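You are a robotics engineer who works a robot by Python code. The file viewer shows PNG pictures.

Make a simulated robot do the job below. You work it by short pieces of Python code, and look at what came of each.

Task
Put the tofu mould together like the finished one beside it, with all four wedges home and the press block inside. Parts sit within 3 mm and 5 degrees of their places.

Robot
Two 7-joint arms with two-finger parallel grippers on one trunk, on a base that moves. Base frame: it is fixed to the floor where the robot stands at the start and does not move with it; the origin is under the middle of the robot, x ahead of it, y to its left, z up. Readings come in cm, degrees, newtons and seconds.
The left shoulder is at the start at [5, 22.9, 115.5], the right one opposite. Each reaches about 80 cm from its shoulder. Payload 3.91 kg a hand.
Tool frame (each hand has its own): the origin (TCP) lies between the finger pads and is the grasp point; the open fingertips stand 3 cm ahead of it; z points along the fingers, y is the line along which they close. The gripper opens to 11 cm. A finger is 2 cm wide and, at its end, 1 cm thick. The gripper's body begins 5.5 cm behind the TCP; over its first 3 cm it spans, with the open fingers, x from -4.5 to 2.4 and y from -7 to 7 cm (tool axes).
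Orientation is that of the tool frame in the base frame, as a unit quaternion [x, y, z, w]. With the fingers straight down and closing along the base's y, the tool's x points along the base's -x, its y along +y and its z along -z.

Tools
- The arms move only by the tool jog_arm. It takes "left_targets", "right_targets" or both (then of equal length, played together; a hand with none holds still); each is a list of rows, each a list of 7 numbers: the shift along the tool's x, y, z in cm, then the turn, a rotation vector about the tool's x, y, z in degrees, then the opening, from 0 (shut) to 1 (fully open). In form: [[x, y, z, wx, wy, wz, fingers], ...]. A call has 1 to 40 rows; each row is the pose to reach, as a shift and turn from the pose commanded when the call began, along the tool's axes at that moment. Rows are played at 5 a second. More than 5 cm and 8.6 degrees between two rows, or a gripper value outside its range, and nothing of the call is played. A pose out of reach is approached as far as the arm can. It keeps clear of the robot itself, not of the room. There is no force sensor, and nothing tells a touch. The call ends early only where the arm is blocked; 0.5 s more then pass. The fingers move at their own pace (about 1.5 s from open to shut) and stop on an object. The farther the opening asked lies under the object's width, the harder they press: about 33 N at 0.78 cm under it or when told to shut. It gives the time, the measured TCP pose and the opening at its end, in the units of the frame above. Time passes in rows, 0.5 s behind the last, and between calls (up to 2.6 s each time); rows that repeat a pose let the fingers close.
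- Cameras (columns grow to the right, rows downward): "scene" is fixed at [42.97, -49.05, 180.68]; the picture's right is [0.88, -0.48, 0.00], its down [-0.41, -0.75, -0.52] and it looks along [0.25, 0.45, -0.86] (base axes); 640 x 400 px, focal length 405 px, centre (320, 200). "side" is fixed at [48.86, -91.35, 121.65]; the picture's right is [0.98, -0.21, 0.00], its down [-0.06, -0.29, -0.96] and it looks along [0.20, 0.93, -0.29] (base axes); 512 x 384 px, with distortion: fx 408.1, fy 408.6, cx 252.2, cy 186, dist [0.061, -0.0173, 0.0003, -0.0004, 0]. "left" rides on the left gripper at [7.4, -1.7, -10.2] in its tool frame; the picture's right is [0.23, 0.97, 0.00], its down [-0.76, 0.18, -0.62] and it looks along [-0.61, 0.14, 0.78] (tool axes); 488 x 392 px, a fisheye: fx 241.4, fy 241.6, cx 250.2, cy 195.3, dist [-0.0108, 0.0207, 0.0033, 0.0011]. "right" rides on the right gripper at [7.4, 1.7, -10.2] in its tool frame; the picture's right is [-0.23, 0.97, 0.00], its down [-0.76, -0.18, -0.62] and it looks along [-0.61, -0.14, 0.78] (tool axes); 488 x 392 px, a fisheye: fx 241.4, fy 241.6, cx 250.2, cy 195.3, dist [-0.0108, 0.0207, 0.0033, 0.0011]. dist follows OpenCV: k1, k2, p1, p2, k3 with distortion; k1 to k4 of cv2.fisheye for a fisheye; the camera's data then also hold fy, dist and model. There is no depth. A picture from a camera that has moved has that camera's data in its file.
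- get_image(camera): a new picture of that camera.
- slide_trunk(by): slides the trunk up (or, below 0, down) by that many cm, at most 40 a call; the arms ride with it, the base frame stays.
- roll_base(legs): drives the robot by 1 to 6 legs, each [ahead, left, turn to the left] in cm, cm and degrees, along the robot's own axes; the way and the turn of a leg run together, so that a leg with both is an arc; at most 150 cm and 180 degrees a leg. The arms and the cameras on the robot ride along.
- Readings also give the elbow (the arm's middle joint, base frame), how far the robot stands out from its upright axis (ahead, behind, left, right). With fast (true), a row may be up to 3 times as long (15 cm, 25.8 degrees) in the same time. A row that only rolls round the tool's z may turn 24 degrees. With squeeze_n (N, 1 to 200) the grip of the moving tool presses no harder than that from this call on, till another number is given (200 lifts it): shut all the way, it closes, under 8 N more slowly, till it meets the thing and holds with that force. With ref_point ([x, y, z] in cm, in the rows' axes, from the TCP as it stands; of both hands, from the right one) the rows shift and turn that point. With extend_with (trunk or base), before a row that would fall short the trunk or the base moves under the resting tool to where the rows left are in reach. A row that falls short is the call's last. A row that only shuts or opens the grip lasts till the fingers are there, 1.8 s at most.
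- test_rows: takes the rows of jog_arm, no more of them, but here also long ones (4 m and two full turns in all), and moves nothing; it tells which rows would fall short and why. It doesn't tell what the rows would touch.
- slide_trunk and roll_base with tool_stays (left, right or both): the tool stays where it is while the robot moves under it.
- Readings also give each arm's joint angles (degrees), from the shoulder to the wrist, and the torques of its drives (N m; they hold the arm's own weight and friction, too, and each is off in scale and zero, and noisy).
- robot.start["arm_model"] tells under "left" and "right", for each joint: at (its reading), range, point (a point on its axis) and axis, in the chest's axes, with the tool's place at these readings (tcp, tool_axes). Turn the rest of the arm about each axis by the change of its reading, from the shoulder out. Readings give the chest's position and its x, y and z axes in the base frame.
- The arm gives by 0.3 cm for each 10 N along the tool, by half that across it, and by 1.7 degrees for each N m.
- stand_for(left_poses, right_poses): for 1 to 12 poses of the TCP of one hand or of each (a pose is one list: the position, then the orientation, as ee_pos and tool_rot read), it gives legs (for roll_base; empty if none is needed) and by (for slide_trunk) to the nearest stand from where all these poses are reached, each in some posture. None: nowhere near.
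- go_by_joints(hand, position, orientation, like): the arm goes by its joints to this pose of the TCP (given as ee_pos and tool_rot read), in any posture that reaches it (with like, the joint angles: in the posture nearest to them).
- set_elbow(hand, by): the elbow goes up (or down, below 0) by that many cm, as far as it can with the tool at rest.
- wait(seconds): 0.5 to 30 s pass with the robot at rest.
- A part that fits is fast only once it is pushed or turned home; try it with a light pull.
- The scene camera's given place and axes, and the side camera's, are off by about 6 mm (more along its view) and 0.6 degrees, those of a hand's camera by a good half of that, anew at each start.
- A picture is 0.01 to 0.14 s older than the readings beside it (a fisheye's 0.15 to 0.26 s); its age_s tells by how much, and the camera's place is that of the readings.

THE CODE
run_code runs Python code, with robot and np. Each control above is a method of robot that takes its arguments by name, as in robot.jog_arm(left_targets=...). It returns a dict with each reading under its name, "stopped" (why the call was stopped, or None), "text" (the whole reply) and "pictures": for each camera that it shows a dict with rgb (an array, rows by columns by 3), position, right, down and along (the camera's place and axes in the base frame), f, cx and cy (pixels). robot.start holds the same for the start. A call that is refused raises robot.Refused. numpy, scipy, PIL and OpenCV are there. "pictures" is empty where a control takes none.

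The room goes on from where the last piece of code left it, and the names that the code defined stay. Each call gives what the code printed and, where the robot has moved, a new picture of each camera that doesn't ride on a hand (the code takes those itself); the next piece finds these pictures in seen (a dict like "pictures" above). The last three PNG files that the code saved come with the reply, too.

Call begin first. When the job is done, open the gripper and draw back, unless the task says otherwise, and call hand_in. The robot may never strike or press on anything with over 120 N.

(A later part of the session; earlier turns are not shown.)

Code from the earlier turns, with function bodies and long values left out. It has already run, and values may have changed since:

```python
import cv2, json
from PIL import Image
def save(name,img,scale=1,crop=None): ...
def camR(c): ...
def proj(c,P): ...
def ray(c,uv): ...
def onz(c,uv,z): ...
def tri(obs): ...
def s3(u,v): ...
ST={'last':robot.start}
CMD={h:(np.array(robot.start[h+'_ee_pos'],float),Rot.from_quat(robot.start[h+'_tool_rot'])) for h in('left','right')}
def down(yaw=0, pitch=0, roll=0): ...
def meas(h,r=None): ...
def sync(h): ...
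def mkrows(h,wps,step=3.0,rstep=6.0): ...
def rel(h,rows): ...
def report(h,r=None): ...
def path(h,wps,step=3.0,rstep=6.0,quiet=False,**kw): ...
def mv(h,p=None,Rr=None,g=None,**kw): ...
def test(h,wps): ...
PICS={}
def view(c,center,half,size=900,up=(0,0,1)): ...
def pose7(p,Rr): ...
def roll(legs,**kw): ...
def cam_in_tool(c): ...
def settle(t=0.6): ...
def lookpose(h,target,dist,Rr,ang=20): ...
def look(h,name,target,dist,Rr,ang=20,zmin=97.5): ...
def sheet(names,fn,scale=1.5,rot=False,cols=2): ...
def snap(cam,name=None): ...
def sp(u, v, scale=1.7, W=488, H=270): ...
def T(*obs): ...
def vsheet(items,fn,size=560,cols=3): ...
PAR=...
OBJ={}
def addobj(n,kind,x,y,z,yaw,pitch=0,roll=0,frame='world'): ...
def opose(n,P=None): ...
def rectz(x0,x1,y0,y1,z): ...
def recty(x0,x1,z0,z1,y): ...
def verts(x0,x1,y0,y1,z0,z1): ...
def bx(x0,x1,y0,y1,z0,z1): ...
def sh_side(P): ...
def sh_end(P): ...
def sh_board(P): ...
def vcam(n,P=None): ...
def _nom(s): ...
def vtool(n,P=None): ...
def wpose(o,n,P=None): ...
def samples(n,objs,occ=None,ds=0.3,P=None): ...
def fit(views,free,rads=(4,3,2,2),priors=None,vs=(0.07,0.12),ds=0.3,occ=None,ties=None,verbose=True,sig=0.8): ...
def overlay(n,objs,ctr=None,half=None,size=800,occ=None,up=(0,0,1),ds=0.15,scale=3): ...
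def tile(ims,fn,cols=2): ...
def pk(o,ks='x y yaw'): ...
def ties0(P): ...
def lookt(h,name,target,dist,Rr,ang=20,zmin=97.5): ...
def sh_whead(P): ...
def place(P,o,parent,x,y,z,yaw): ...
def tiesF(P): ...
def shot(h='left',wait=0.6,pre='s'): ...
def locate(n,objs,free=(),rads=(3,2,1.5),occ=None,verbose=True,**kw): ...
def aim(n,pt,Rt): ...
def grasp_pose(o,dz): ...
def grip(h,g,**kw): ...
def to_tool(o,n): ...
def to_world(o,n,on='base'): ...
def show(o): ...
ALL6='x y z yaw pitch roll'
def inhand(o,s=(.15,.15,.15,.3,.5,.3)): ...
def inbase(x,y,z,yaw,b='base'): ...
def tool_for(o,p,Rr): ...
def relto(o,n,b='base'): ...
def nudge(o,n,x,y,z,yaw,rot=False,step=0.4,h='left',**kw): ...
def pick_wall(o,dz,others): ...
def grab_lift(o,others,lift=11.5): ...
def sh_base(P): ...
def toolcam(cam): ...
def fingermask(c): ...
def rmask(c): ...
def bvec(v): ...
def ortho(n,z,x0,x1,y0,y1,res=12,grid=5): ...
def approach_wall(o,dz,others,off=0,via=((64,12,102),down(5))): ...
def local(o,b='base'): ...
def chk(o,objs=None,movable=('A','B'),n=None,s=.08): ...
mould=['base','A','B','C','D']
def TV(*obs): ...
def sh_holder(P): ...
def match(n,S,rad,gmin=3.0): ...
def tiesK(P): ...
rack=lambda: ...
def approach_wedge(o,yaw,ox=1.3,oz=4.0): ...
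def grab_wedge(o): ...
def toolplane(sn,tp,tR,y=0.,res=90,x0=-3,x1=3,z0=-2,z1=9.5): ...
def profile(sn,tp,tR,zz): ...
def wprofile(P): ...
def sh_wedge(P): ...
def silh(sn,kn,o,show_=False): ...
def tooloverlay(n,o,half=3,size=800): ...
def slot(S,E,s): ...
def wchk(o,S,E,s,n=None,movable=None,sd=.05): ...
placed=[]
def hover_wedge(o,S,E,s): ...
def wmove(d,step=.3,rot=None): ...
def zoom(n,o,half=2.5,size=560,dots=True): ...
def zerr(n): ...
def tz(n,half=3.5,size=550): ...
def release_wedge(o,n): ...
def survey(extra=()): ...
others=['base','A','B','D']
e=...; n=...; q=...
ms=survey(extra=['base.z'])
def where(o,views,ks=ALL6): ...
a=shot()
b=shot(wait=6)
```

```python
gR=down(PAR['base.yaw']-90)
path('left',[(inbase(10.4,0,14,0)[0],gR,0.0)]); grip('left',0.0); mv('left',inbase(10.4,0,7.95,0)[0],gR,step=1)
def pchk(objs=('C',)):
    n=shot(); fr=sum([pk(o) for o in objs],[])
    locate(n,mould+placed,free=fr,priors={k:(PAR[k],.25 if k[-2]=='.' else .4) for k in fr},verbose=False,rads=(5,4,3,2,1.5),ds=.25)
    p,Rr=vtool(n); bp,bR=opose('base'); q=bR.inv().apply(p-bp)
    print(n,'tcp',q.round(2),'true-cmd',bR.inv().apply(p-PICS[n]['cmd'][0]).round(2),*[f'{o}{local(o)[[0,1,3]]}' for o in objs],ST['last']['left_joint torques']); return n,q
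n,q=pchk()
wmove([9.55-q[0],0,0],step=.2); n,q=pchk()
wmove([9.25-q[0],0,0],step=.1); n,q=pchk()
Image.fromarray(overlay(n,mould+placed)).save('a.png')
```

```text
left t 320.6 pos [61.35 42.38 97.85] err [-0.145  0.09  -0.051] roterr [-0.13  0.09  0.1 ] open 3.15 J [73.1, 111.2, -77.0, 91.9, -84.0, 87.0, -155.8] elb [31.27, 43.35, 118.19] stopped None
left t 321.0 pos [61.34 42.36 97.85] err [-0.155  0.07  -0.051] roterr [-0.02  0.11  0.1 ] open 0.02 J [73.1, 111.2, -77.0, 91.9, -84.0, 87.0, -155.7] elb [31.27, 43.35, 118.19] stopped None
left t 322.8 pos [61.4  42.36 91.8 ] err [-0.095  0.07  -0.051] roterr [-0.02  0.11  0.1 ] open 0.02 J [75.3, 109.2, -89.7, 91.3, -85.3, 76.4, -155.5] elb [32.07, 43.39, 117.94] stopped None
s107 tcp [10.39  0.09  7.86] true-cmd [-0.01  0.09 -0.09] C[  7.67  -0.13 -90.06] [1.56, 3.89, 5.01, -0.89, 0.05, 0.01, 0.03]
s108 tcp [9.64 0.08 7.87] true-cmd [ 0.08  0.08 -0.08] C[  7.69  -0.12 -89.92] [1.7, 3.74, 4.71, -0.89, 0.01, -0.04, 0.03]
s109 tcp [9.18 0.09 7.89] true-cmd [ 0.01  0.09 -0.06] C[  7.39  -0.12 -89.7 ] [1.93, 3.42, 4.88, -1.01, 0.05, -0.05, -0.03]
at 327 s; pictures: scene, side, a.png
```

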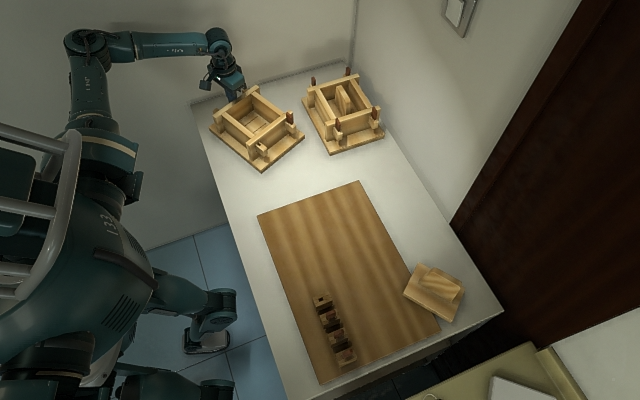

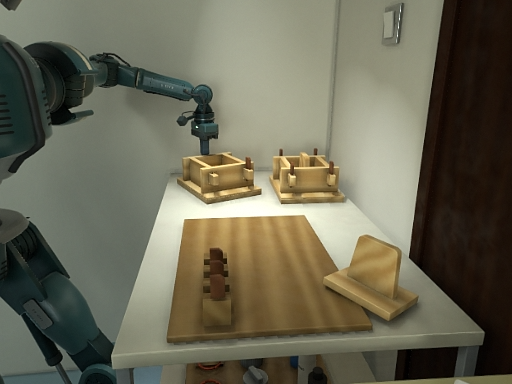

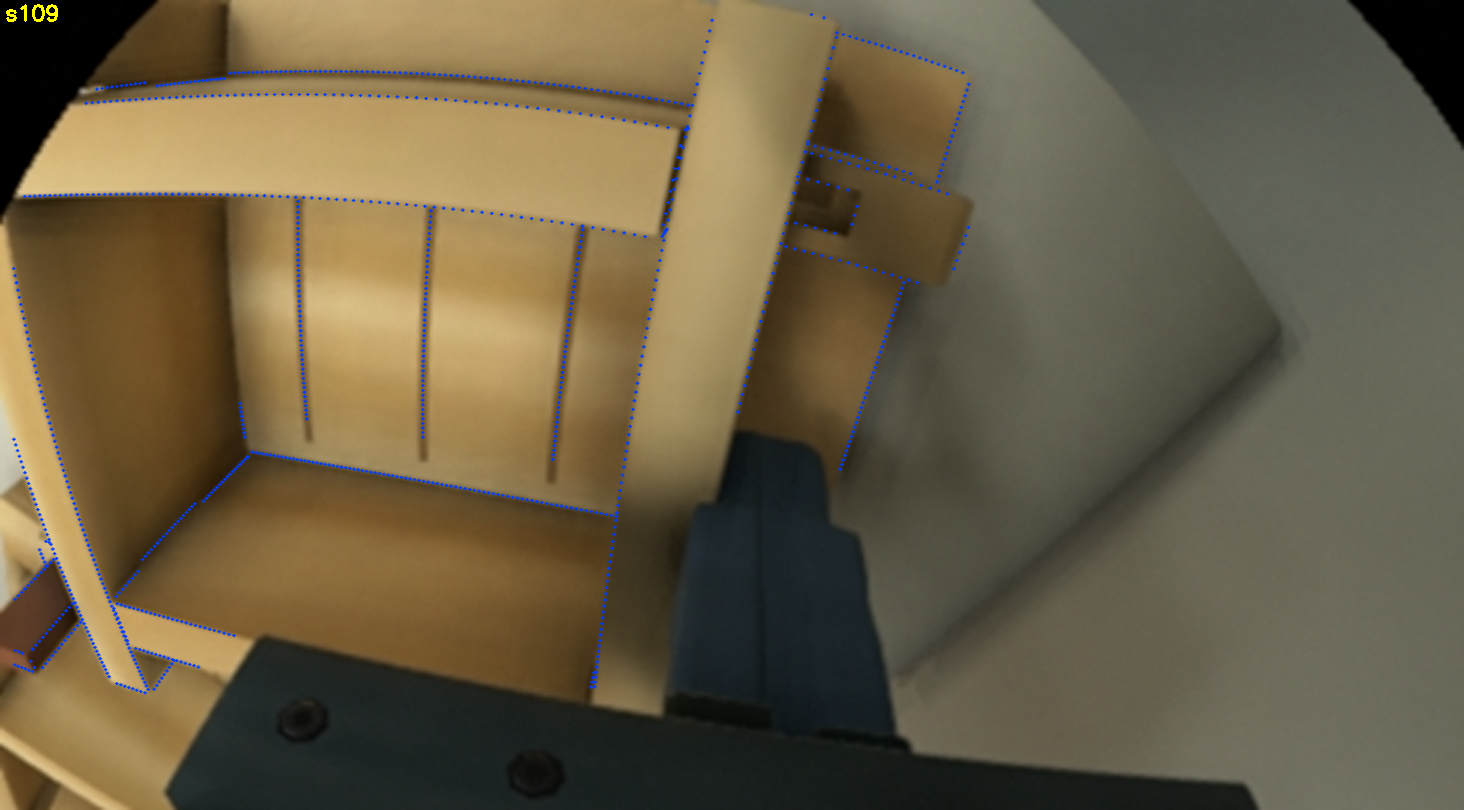

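```python
wmove([-.2,0,0],step=.07); n,q=pchk(); a=n
wmove([.5,0,0],step=.1); n,q=pchk(); b=n
tile([view(vcam(m),inbase(7.5,2,6,0)[0],7,800,up=bvec([0,-1,0]))['rgb'] for m in(a,b)],'a.png')
```

```text
s110 tcp [9.04 0.1  7.89] true-cmd [ 0.07  0.1  -0.06] C[  7.27  -0.12 -89.99] [1.34, 2.91, 4.86, -0.71, 0.09, -0.11, 0.09]
s111 tcp [9.51 0.11 7.89] true-cmd [ 0.04  0.11 -0.06] C[  7.5   -0.11 -90.  ] [1.56, 3.66, 5.16, -0.71, 0.0, -0.08, 0.04]
at 330 s; pictures: scene, side, a.png
```

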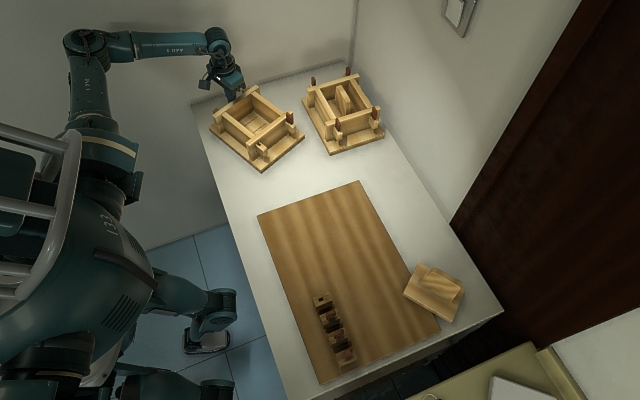

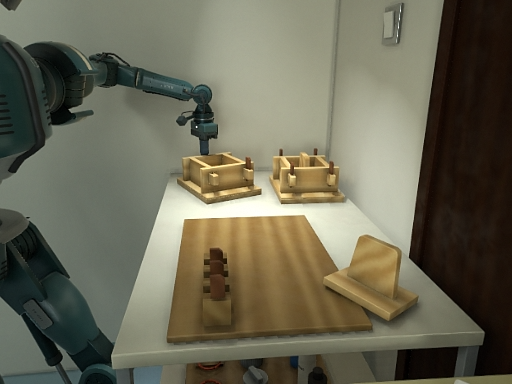

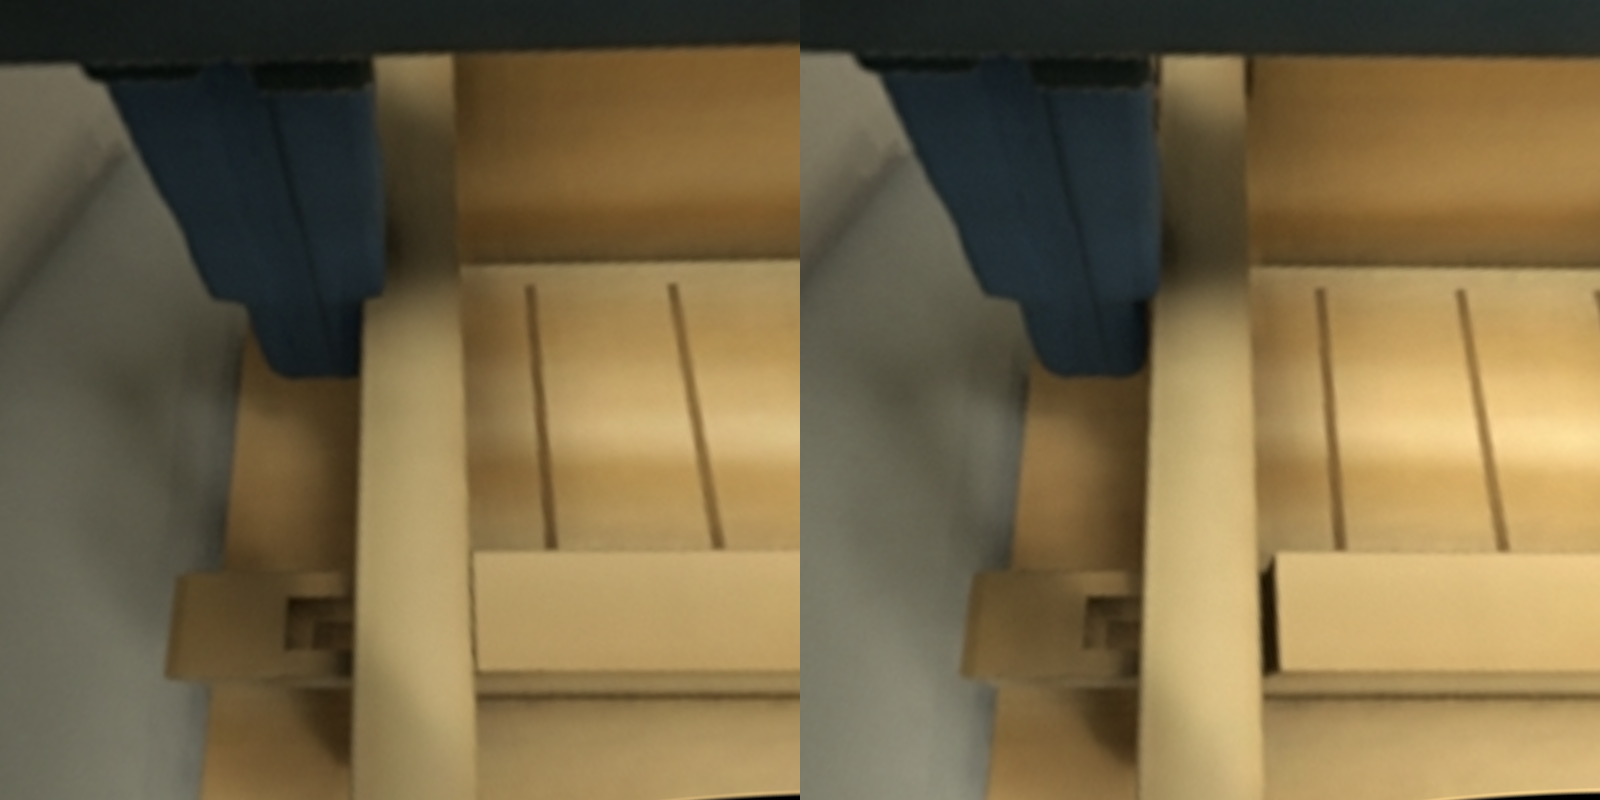

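```python
wmove([.85,0,0],step=.3); wmove([0,0,-4.0],step=.8); n,q=pchk()
wmove([9.85-q[0],0,0],step=.1); n,q=pchk()
for i in range(6):
    wmove([-.12,0,0],step=.06); n,q=pchk()
    if local('C')[0]<7.31: break
wmove([-.13,0,0],step=.06); n,q=pchk(); a=n
wmove([.6,0,0],step=.08); n,q=pchk(); b=n
tile([view(vcam(m),inbase(7.5,2,6,0)[0],7,800,up=bvec([0,-1,0]))['rgb'] for m in(a,b)],'a.png')
```

```text
s112 tcp [10.33  0.04  3.98] true-cmd [0.02 0.04 0.03] C[  7.48  -0.08 -89.94] [1.62, 4.84, 4.75, -1.03, 0.0, -0.09, 0.04]
s113 tcp [9.86 0.1  3.98] true-cmd [0.03 0.1  0.03] C[  7.49  -0.08 -90.04] [1.52, 4.08, 4.59, -0.95, 0.02, -0.06, 0.05]
s114 tcp [9.83 0.14 3.96] true-cmd [0.11 0.14 0.01] C[  7.52  -0.08 -90.06] [1.85, 3.51, 4.63, -0.96, -0.02, -0.03, 0.02]
s115 tcp [9.66 0.15 3.97] true-cmd [0.06 0.15 0.02] C[  7.5   -0.07 -89.97] [1.24, 4.02, 4.59, -0.85, 0.01, -0.04, -0.01]
s116 tcp [9.66 0.15 3.97] true-cmd [0.19 0.15 0.02] C[  7.5   -0.07 -89.99] [1.78, 4.3, 4.42, -1.13, -0.01, -0.1, 0.09]
s117 tcp [9.48 0.08 3.91] true-cmd [ 0.12  0.08 -0.04] C[  7.3   -0.07 -90.07] [1.99, 3.94, 5.01, -0.92, 0.11, -0.14, 0.04]
s118 tcp [9.39 0.11 3.93] true-cmd [ 0.17  0.11 -0.02] C[  7.26  -0.07 -90.  ] [1.87, 2.68, 5.37, -0.36, 0.37, -0.31, 0.07]
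s119 tcp [9.96 0.12 3.92] true-cmd [ 0.13  0.12 -0.03] C[  7.27  -0.07 -89.7 ] [1.68, 3.26, 4.65, -0.79, 0.02, -0.03, 0.02]
at 344 s; pictures: scene, side, a.png
```

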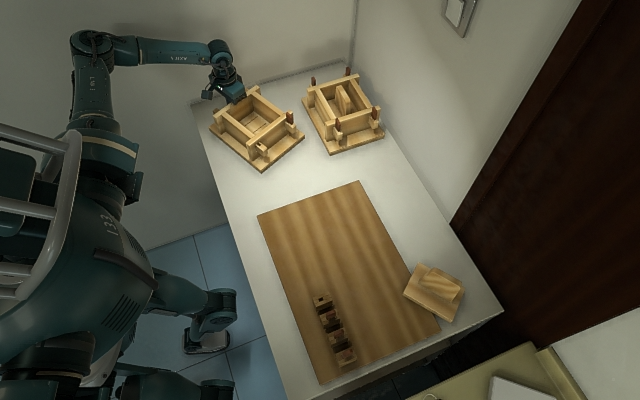

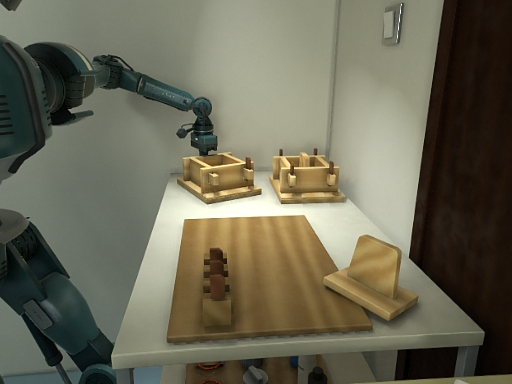

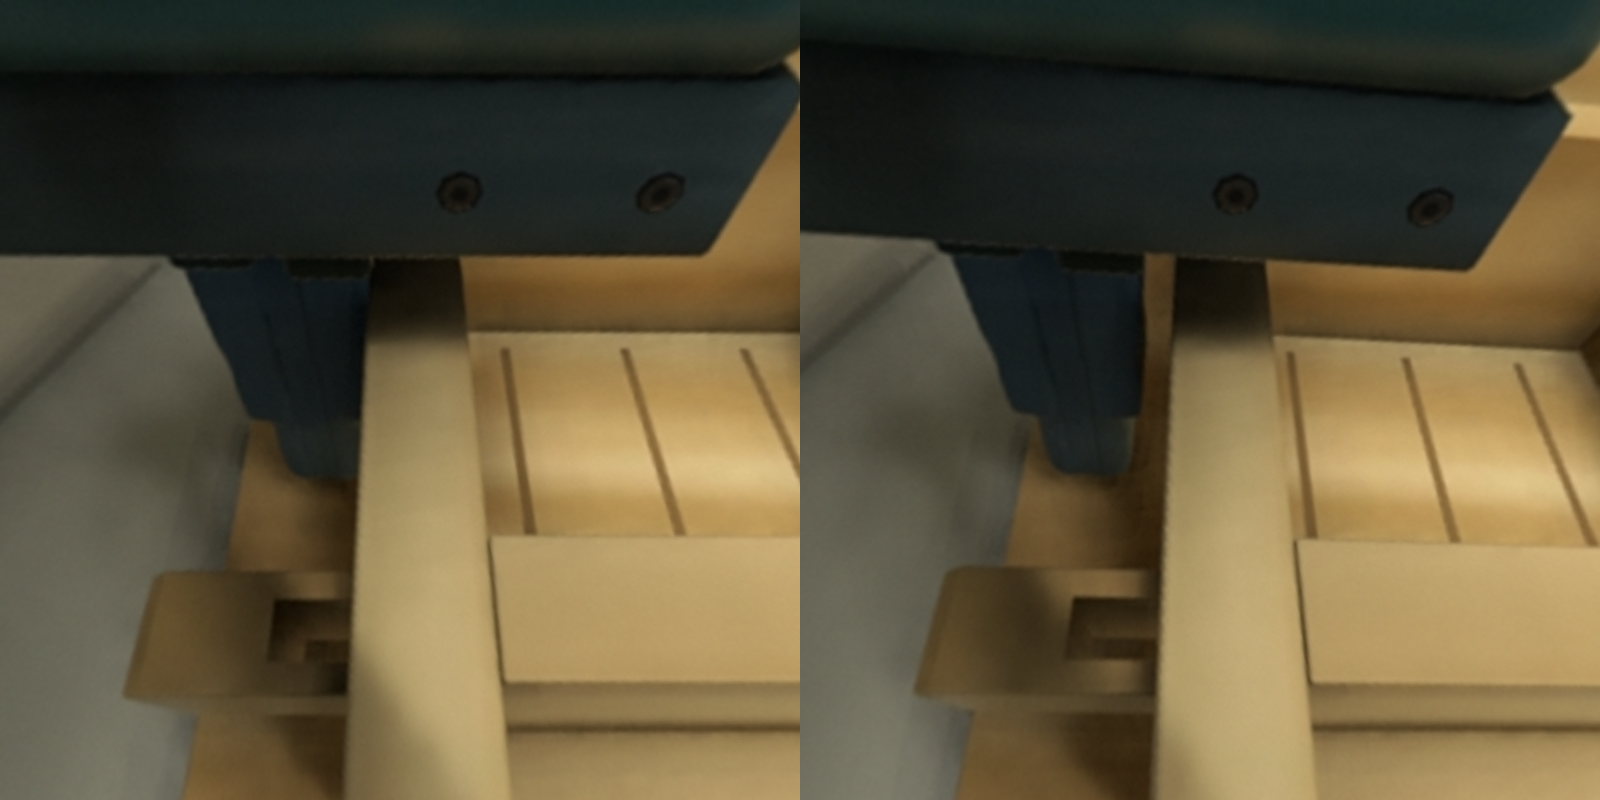

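```python
wmove([.4,0,0]); mv('left',CMD['left'][0]+[0,0,8],step=1.2,quiet=True); mv('left',CMD['left'][0]+[0,0,7],quiet=True)
ms=survey(extra=['base.z'])
for S,E,s in(('A','C',1),('B','C',1),('A','D',-1)): print(S,E,slot(S,E,s))
```

```text
left t 358.4 pos [ 66.27  24.5  102.56] err [-0.059 -0.008  0.159] roterr [ 0.11  0.02 -0.1 ] open 10.96 J [72.5, 90.5, -60.6, 102.2, -87.5, 101.8, -125.1] elb [41.51, 40.28, 115.5] stopped None
base world [ 64.866  32.45   83.889 108.345   0.      0.   ]
A [-0.02  5.75 -0.65 -0.13  0.    0.  ]
B [-0.07 -5.94 -0.67 -0.16  0.    0.  ]
C [  7.26  -0.15  -0.05 -90.09   0.     0.  ]
D [ -7.37  -0.01  -0.12 -90.09   0.     0.  ]
K0 [ -8.29  -5.91   5.83 179.8    0.44   0.02]
A C (array([8.165, 5.73 , 5.85 ]), np.float64(-0.13), np.float64(0.10503968052326407))
B C (array([ 8.14 , -5.964,  5.83 ]), np.float64(-0.16), np.float64(0.08003968052326371))
A D (array([-8.24,  5.77,  5.85]), np.float64(179.87), np.float64(0.07003968052326393))
at 359 s; pictures: scene, side, a.png, b.png
```

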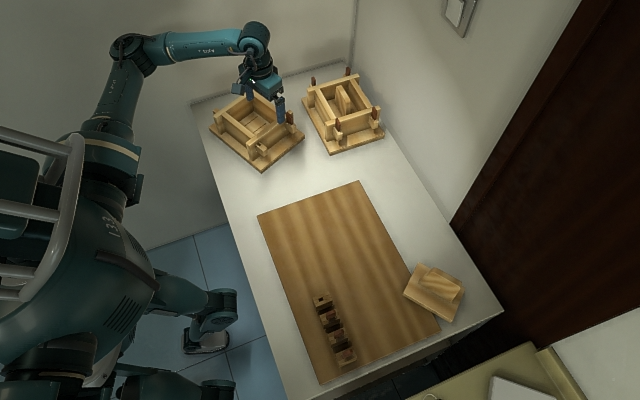

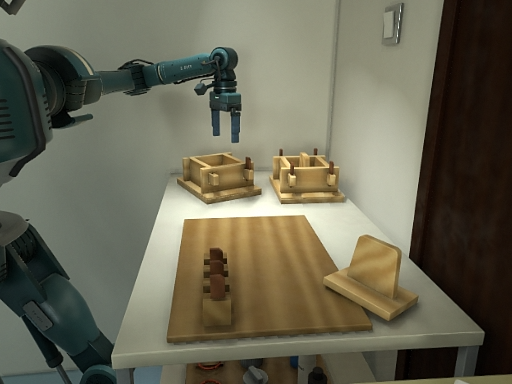

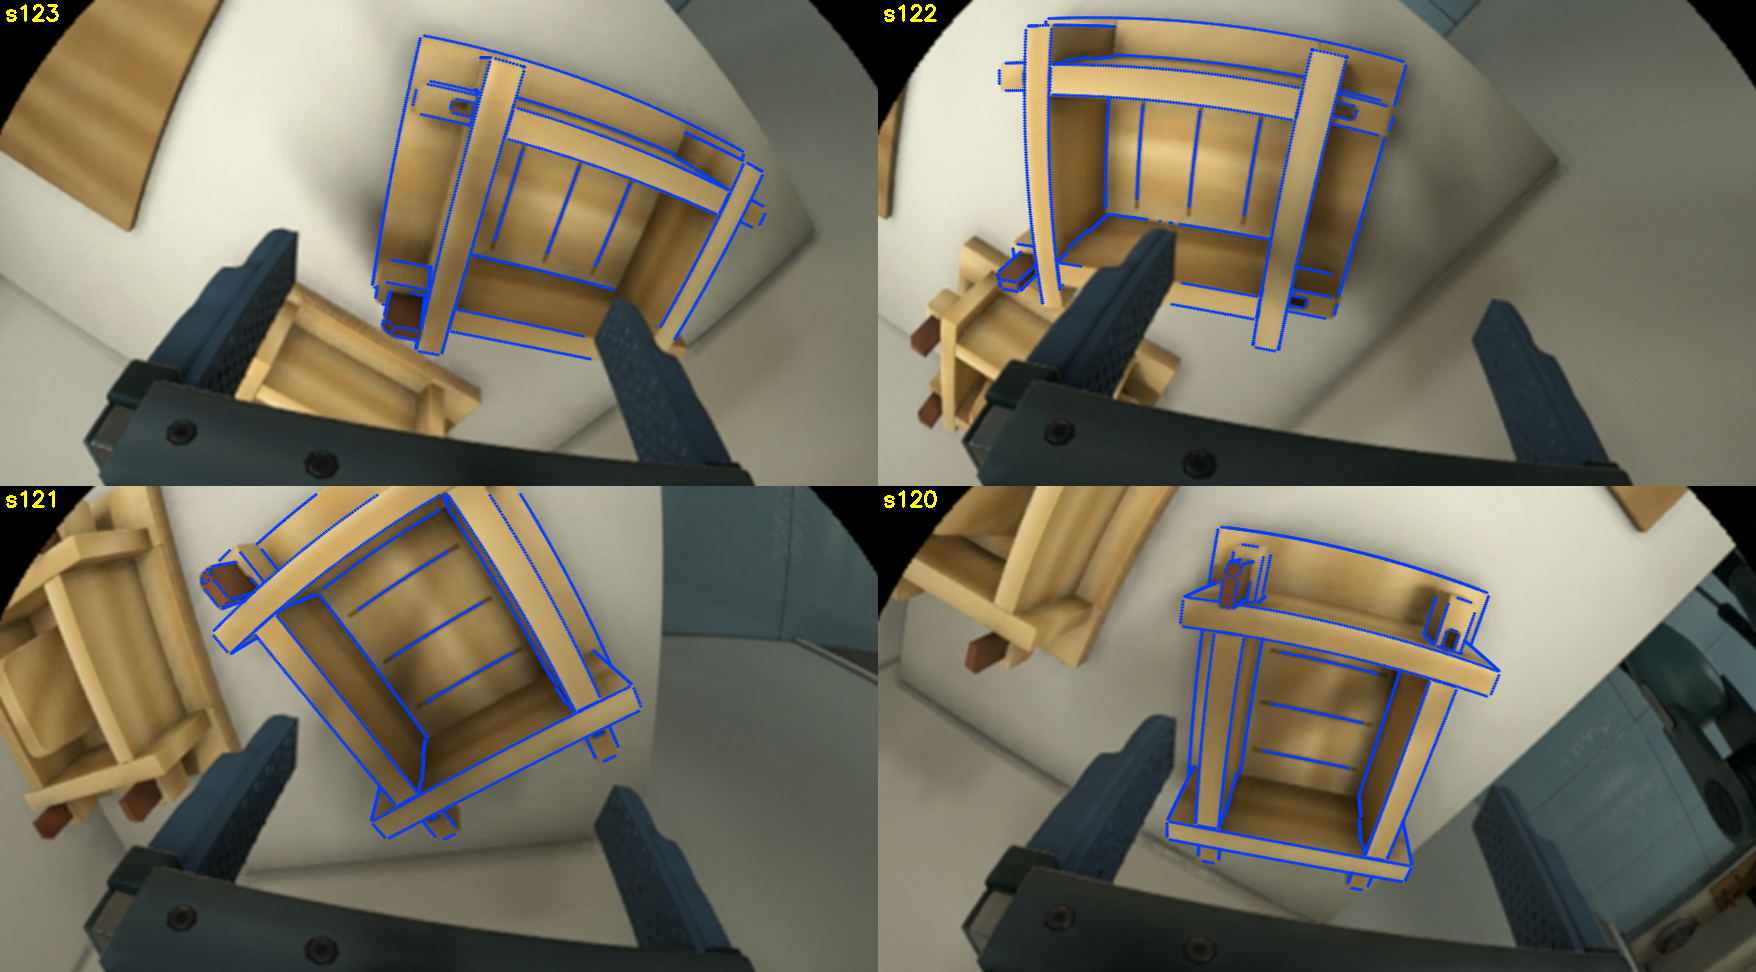

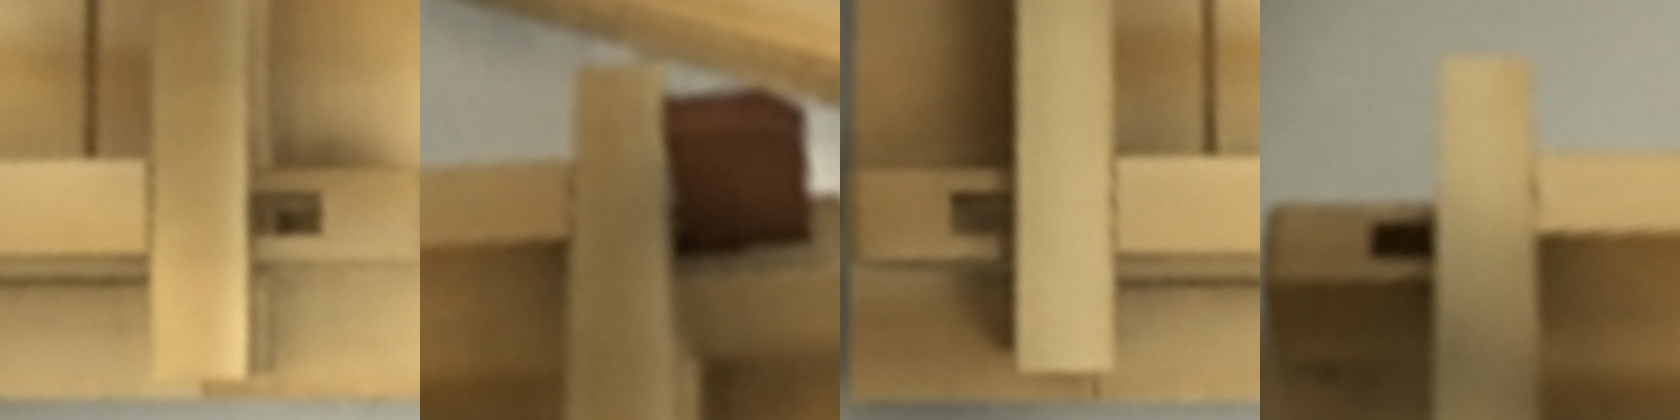

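```python
def fetch_wedge(o,yaw):
    mv('left',(60,-5,104),down((yaw+CMD_yaw())/2),0.25,quiet=True)
    n=approach_wedge(o,yaw)
    n1=grab_wedge(o); OBJ[o]['kind']='wedge'
    PAR[o+'.y']=.04; PAR[o+'.yaw']=0 if abs(PAR[o+'.yaw'])<90 else 180; PAR[o+'.roll']=179.86
    return n1
def CMD_yaw():
    d=CMD['left'][1].apply([-1,0,0]); y=np.degrees(np.arctan2(d[1],d[0])); return y+360 if y<-90 else y
def showside(o,tag):
    mv('left',(50,-36,115),down(178 if PAR[o+'.x']<0 else -2),quiet=True); settle()
    snap('side','ds'+tag); snap('left','k'+tag); locate('k'+tag,['board']+[k for k in rack() if k!=o],ds=.2,verbose=False,occ=[o])
    pb=silh('ds'+tag,'k'+tag,o,True); show(o); return pb
n1=fetch_wedge('K1',-6.3)
pb=showside('K1','1')
Image.fromarray(tooloverlay('k1','K1')).save('a.png')
```

```text
left t 363.9 pos [ 56.75 -28.92  99.13] err [-0.045  0.018 -0.169] roterr [ 0.22 -0.13  0.23] open 2.79 J [90.4, 5.5, -84.4, 73.1, -91.4, 95.7, -94.0] elb [55.74, 0.79, 115.09] stopped None
n 836 med|e| 0.163

s124 true tcp [ 56.586 -28.838  95.168] minus cmd [-0.209  0.1   -0.132] [0.02 0.13 0.14]
s125 to goal (tool axes) [-0.143 -0.127  0.016] [-0.028  0.102  0.155]
s126 to goal (tool axes) [-0.09   0.006  0.018] [-0.001  0.131  0.14 ]
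left t 369.8 pos [ 56.89 -28.82  91.43] err [-0.043  0.139 -0.01 ] roterr [-0.09  0.25 -0.09] open 0.6 J [83.4, 6.0, -88.9, 72.9, -96.3, 88.4, -95.1] elb [55.44, 0.9, 111.42] stopped None
K1 tool [   1.315    0.009    4.012  179.677    0.97  -179.902]
left t 374.2 pos [ 56.96 -28.71 104.31] err [ 0.027  0.249 -0.13 ] roterr [ 0.02  0.24 -0.09] open 0.6 J [95.3, 5.4, -81.5, 71.7, -87.7, 100.1, -95.2] elb [55.64, 0.83, 117.91] stopped None
finger centre 0.007 back at shoulder 1.339 lean -0.84 front 0.313 -0.69
[1.38 1.38 1.38 1.37 1.35 1.35 1.36 1.36 1.37 1.37 1.37 1.36 1.34 1.35 1.35 1.36 1.35 1.35 1.32 1.32 1.33 1.33 1.33 1.32 1.32 1.3  1.28]
K1 tool [  1.315   0.04    4.012 180.      0.97  179.86 ]
at 376 s; pictures: scene, side, b.png, a.png
```

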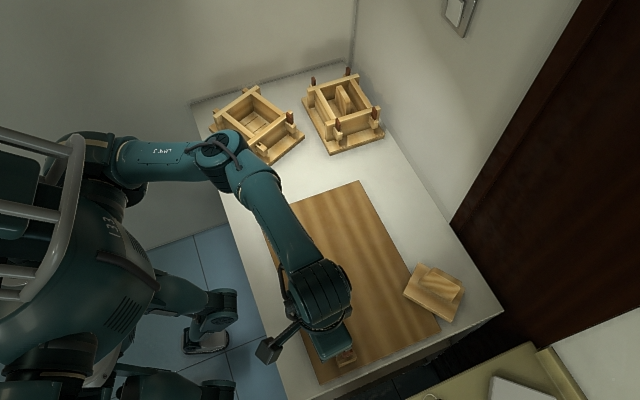

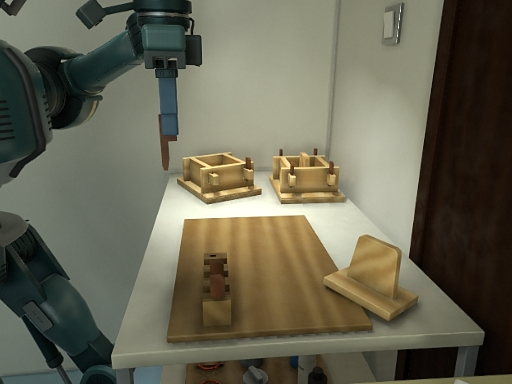

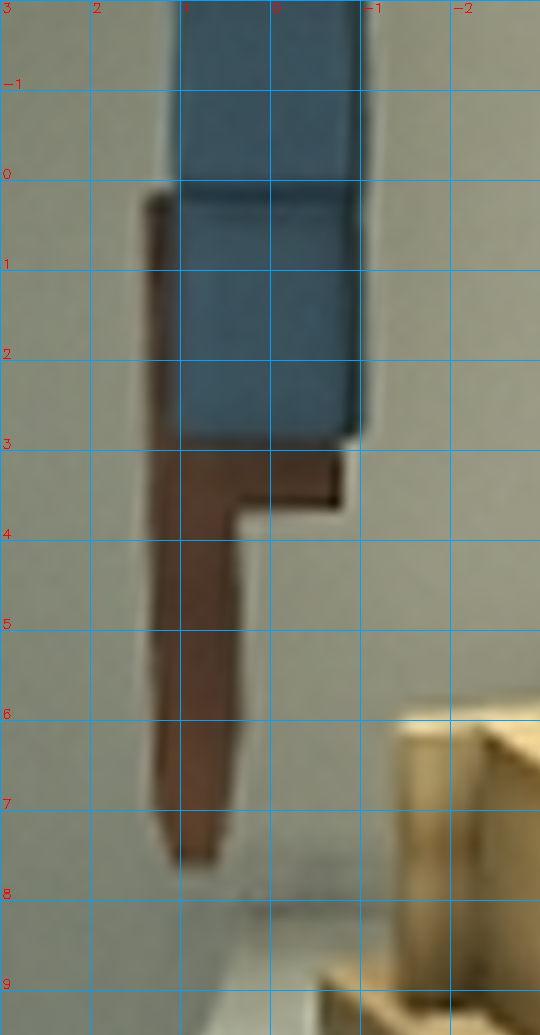

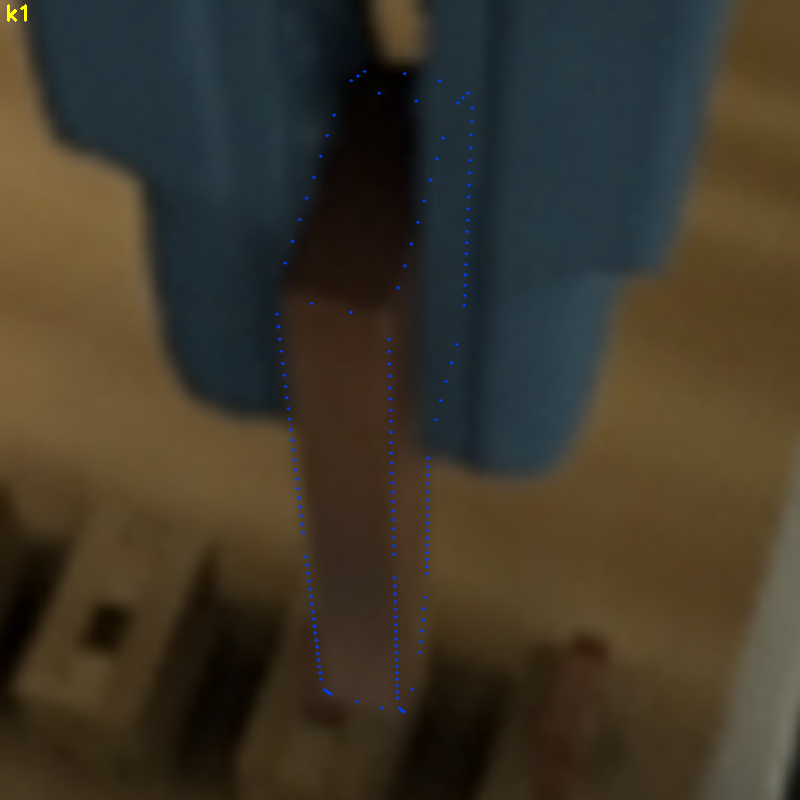

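```python
def inhand_wedge(o):
    path('left',[((58,-15,108),down(50 if PAR[o+'.x']>0 else 140)),((66,13,105),down(108.3))],quiet=True,rstep=7); n=shot()
    c=PICS[n]; m=np.ones((392,488),bool); v=toolcam('left'); fm=cv2.dilate(fingermask(c).astype(np.uint8),np.ones((3,3),np.uint8))>0; c['mask3']=fm
    fit({n:[o]},pk(o,'y roll'),rads=(2,1.5),vs=None,ds=.15,priors={o+'.y':(.04,.04),o+'.roll':(179.86,.5)}); c.pop('mask3')
    return n
n=inhand_wedge('K1'); Image.fromarray(tooloverlay(n,'K1')).save('b.png')
def hover_wedge(o,S,E,s):
    t,yaw,gap=slot(S,E,s); tp,tR=tool_for(o,*inbase(t[0]+s*.1,t[1],t[2]+6.3,yaw)); print(t,yaw,gap,tp)
    hi=np.array([tp[0],tp[1],104.5])
    path('left',[(hi,tR)],step=2.5,rstep=7); mv('left',tp,tR,step=.8,quiet=True)
    return wchk(o,S,E,s,movable=())
n,q,tip,e=hover_wedge('K1','B','C',1)
Image.fromarray(overlay(n,mould+placed+['K1'])).save('a.png')
```

```text
n 55 med|e| 0.477
K1.y=0.007(0.019)  K1.roll=179.832(0.447)
[ 8.14  -5.964  5.83 ] -0.16 0.08003968052326371 [ 67.52   43.468 100.007]
left t 383.9 pos [ 67.34  43.4  104.36] err [-0.18  -0.068 -0.14 ] roterr [ 0.11 -0.08 -0.05] open 0.6 J [105.1, 96.4, -85.5, 72.9, -96.8, 108.0, -71.8] elb [38.54, 41.85, 114.46] stopped None
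s129 shoulder [ 0.19 -0.19  6.26] tip [ 0.2  -0.21  2.26] rot [-0.17 -0.17 -0.06] gap 0.08 true-cmd [ 0.08 -0.18 -0.04] verr [ 0.23  0.04 -0.02 -0.02 -0.03  0.  ] tq [4.0, -2.56, 4.8, 0.27, 0.01, -0.09, -0.01]
at 386 s; pictures: scene, side, b.png, a.png
```

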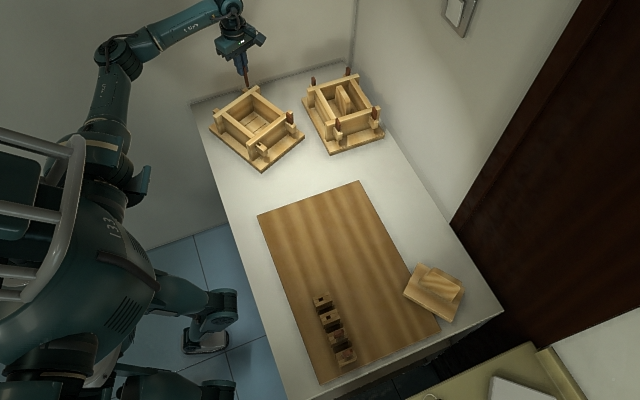

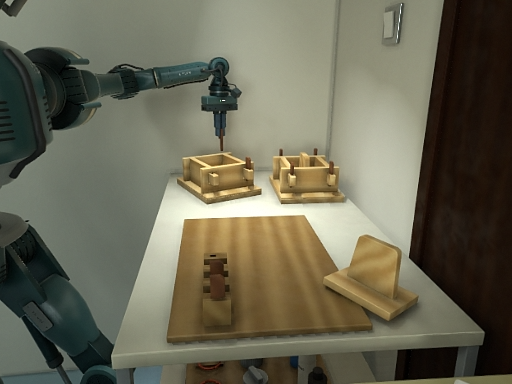

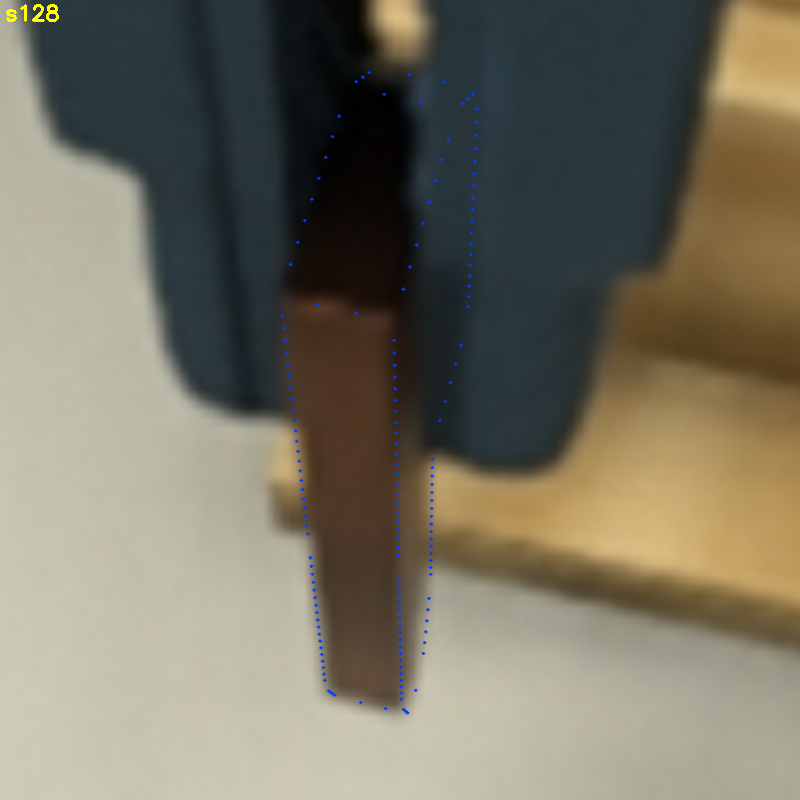

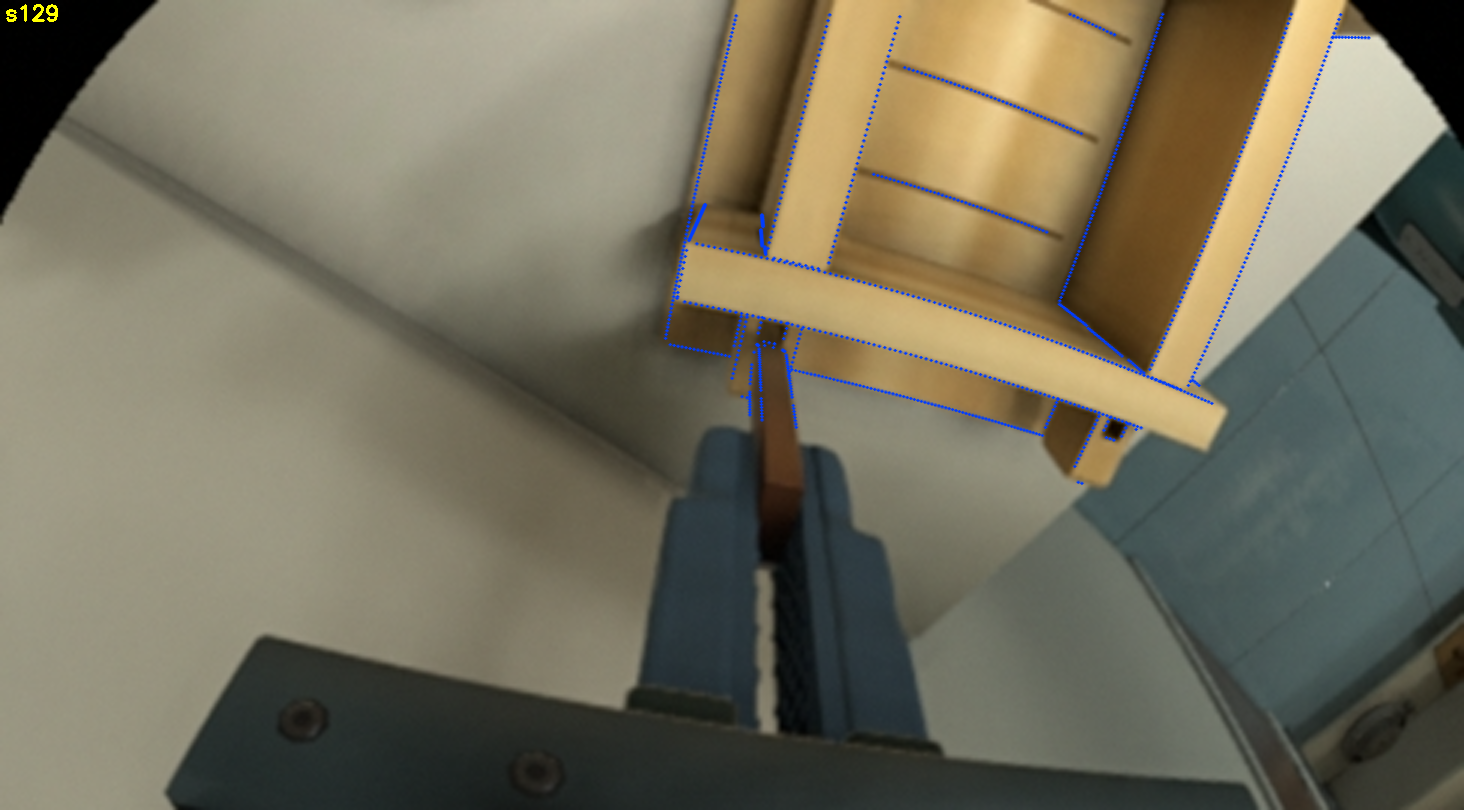

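```python
PAR['wt']=.62; PAR['K1.y']=.02
def align_wedge(o,S,E,s,n):
    n,q,tip,e=wchk(o,S,E,s,n=n,movable=(S,E),sd=.08); print(S,local(S),E,local(E))
    wmove([-(tip[0]-s*.03)*.6,-tip[1]*.6,0.5-tip[2]],step=.4,rot=-e*.7)
    for it in range(4):
        n,q,tip,e=wchk(o,S,E,s,movable=(S,E),sd=.03)
        if abs(tip[1])<.045 and abs(tip[0]-s*.02)<.1: break
        if it<3: wmove([-(tip[0]-s*.02)*.5,-tip[1]*.5,-.08 if tip[2]>.25 else 0])
    return n,q,tip,e
n,q,tip,e=align_wedge('K1','B','C',1,n)
tile([zoom(n,'K1',size=750),zoom(n,'K1',size=750,dots=False)],'a.png')
```

```text
s129 shoulder [ 0.21 -0.18  6.15] tip [ 0.23 -0.19  2.15] rot [-0.17 -0.2  -0.05] gap 0.08 true-cmd [ 0.07 -0.09 -0.14] verr [ 0.15  0.01 -0.13 -0.   -0.02  0.  ] tq [4.0, -2.56, 4.8, 0.27, 0.01, -0.09, -0.01]
B [-0.1  -5.85 -0.67 -0.16  0.    0.  ] C [  7.23  -0.15  -0.05 -90.09   0.     0.  ]
s130 shoulder [ 0.08 -0.07  4.55] tip [ 0.09 -0.08  0.55] rot [-0.1  -0.16 -0.04] gap 0.08 true-cmd [ 0.04 -0.09 -0.09] verr [ 0.05 -0.02 -0.16  0.02  0.06  0.01] tq [3.72, -1.72, 4.96, 0.11, -0.03, -0.12, 0.01]
s131 shoulder [ 0.06 -0.08  4.4 ] tip [ 0.08 -0.08  0.4 ] rot [-0.01 -0.28 -0.04] gap 0.09 true-cmd [ 0.04 -0.16 -0.16] verr [ 0.06  0.1  -0.11  0.1   0.04 -0.05] tq [3.11, -2.14, 4.78, -0.06, 0.04, -0.11, 0.03]
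s132 shoulder [0.01 0.01 4.27] tip [0.02 0.   0.28] rot [-0.03 -0.18 -0.04] gap 0.08 true-cmd [ 0.03 -0.11 -0.21] verr [ 0.1  -0.02 -0.07  0.01  0.07  0.04] tq [3.32, -2.11, 4.74, 0.2, 0.02, -0.05, 0.06]
at 390 s; pictures: scene, side, a.png
```

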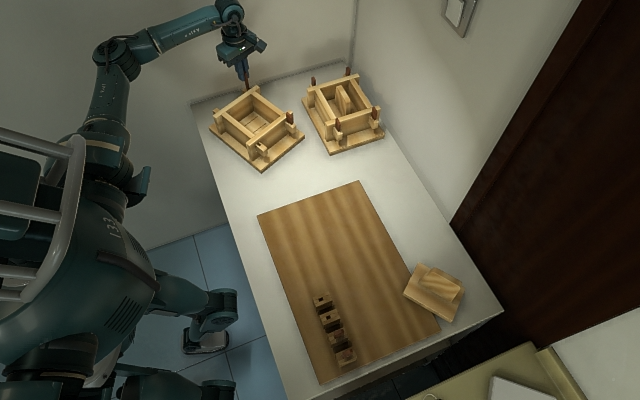

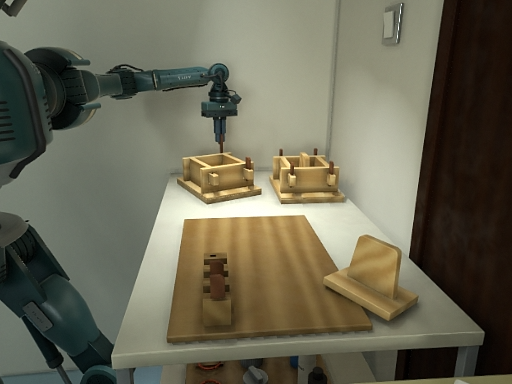

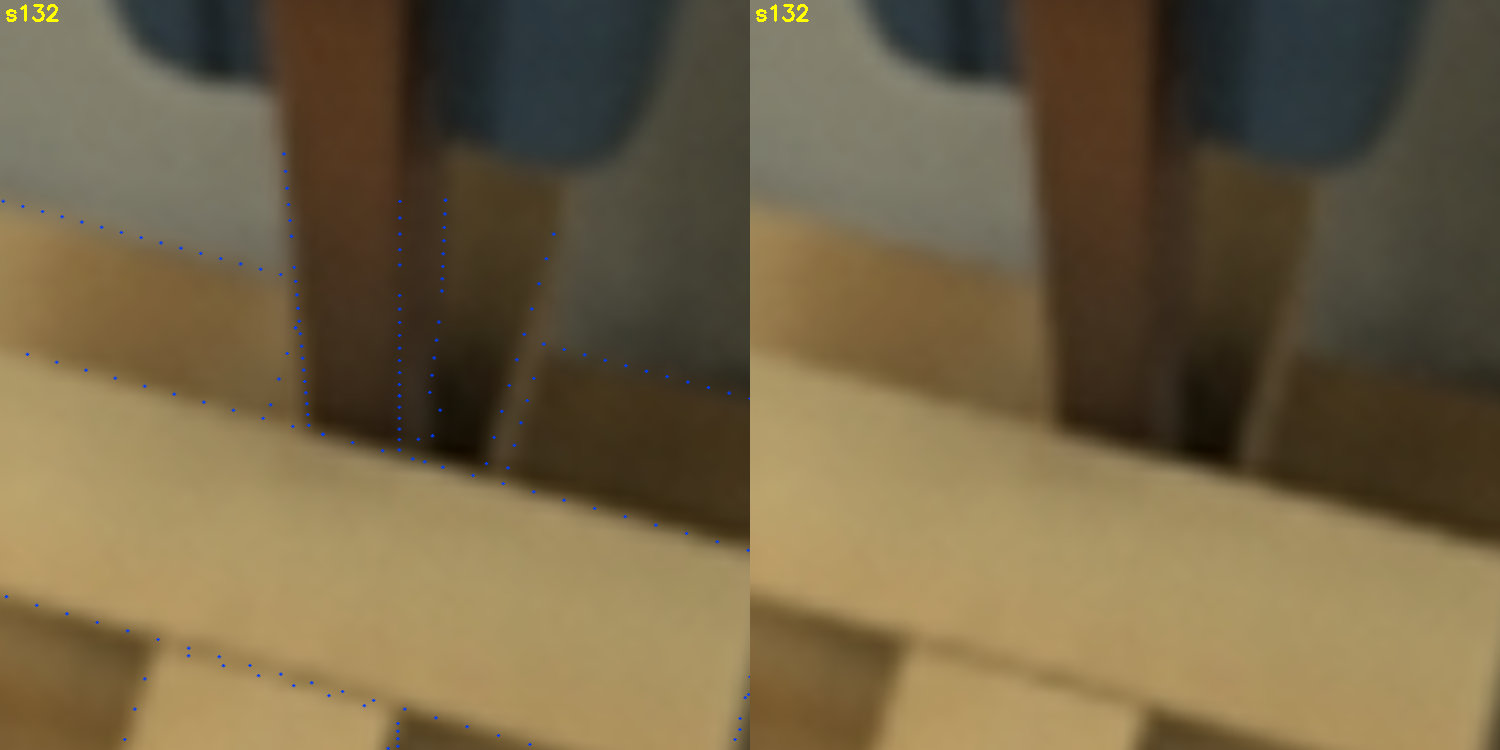

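```python
def feed(o,S,E,s,n,q):
    z0=zerr(n)
    for zt in(3.75,3.35,2.7,1.9,1.1,.4,.1):
        lat=-np.clip(q[1]*.3,-.03,.03)
        wmove([0,lat,zt-q[2]],step=.2); n,q,tip,e=wchk(o,S,E,s,movable=())
        if zerr(n)-z0>.2: print('resists'); return n,q,False
    wmove([0,0,-q[2]-.25],step=.1); n,q,tip,e=wchk(o,S,E,s,movable=()); print('overdrive',zerr(n)-z0)
    return n,q,True
n,q,ok=feed('K1','B','C',1,n,q)
tile([zoom(n,'K1',size=750),zoom(n,'K1',size=750,dots=False)],'a.png')
```

```text
s133 shoulder [ 0.   -0.01  3.8 ] tip [ 0.02 -0.02 -0.2 ] rot [-0.12 -0.26 -0.05] gap 0.08 true-cmd [ 0.02 -0.12 -0.16] verr [ 0.13  0.08 -0.14  0.02  0.04 -0.01] tq [3.5, -1.87, 4.73, 0.27, 0.02, -0.12, 0.04]
s134 shoulder [ 0.01 -0.02  3.37] tip [ 0.02 -0.02 -0.63] rot [ 0.   -0.22 -0.05] gap 0.08 true-cmd [ 0.03 -0.15 -0.13] verr [ 0.08  0.02 -0.09  0.03  0.    0.09] tq [3.18, -2.04, 4.73, -0.08, 0.04, -0.13, 0.02]
s135 shoulder [ 0.04 -0.02  2.76] tip [ 0.06 -0.03 -1.24] rot [-0.1  -0.27 -0.07] gap 0.08 true-cmd [ 0.06 -0.14 -0.08] verr [ 0.14  0.03 -0.1  -0.03  0.01  0.01] tq [3.39, -1.7, 4.78, -0.05, 0.04, -0.1, 0.01]
s136 shoulder [-0.01  0.02  1.93] tip [-0.02  0.03 -2.07] rot [ 0.18  0.1  -0.1 ] gap 0.08 true-cmd [ 0.03 -0.13 -0.06] verr [ 0.15  0.07 -0.06  0.11  0.02  0.03] tq [3.13, -1.8, 4.8, -0.43, 0.07, -0.03, 0.06]
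s137 shoulder [ 0.01 -0.03  1.08] tip [ 0.01 -0.01 -2.92] rot [ 0.24  0.08 -0.05] gap 0.08 true-cmd [ 0.05 -0.18 -0.07] verr [ 0.17 -0.03 -0.08 -0.01 -0.01 -0.08] tq [3.15, -1.45, 4.99, -0.2, 0.06, -0.12, 0.01]
s138 shoulder [-0.06  0.01  0.36] tip [-0.06  0.03 -3.64] rot [ 0.21  0.08 -0.12] gap 0.08 true-cmd [-0.02 -0.14 -0.11] verr [ 0.22  0.08  0.04  0.11 -0.04  0.  ] tq [3.96, -0.97, 4.9, -0.34, 0.04, -0.03, 0.04]
s139 shoulder [-0.01 -0.04  0.14] tip [-0.01 -0.02 -3.86] rot [ 0.22  0.08 -0.12] gap 0.08 true-cmd [ 0.04 -0.19 -0.07] verr [ 0.18  0.06 -0.03  0.1  -0.02  0.01] tq [3.09, -0.86, 4.81, -0.36, 0.11, -0.11, 0.03]
s140 shoulder [-0.02  0.4   0.09] tip [-0.01  0.4  -3.91] rot [ 0.08 -0.1  -0.04] gap 0.08 true-cmd [0.01 0.26 0.27] verr [-0.07 -0.17 -0.13  0.21 -0.03 -0.03] tq [2.16, -1.27, 3.13, -0.11, 0.23, -0.08, 0.04]
overdrive 0.4810654278658859
at 404 s; pictures: scene, side, a.png
```

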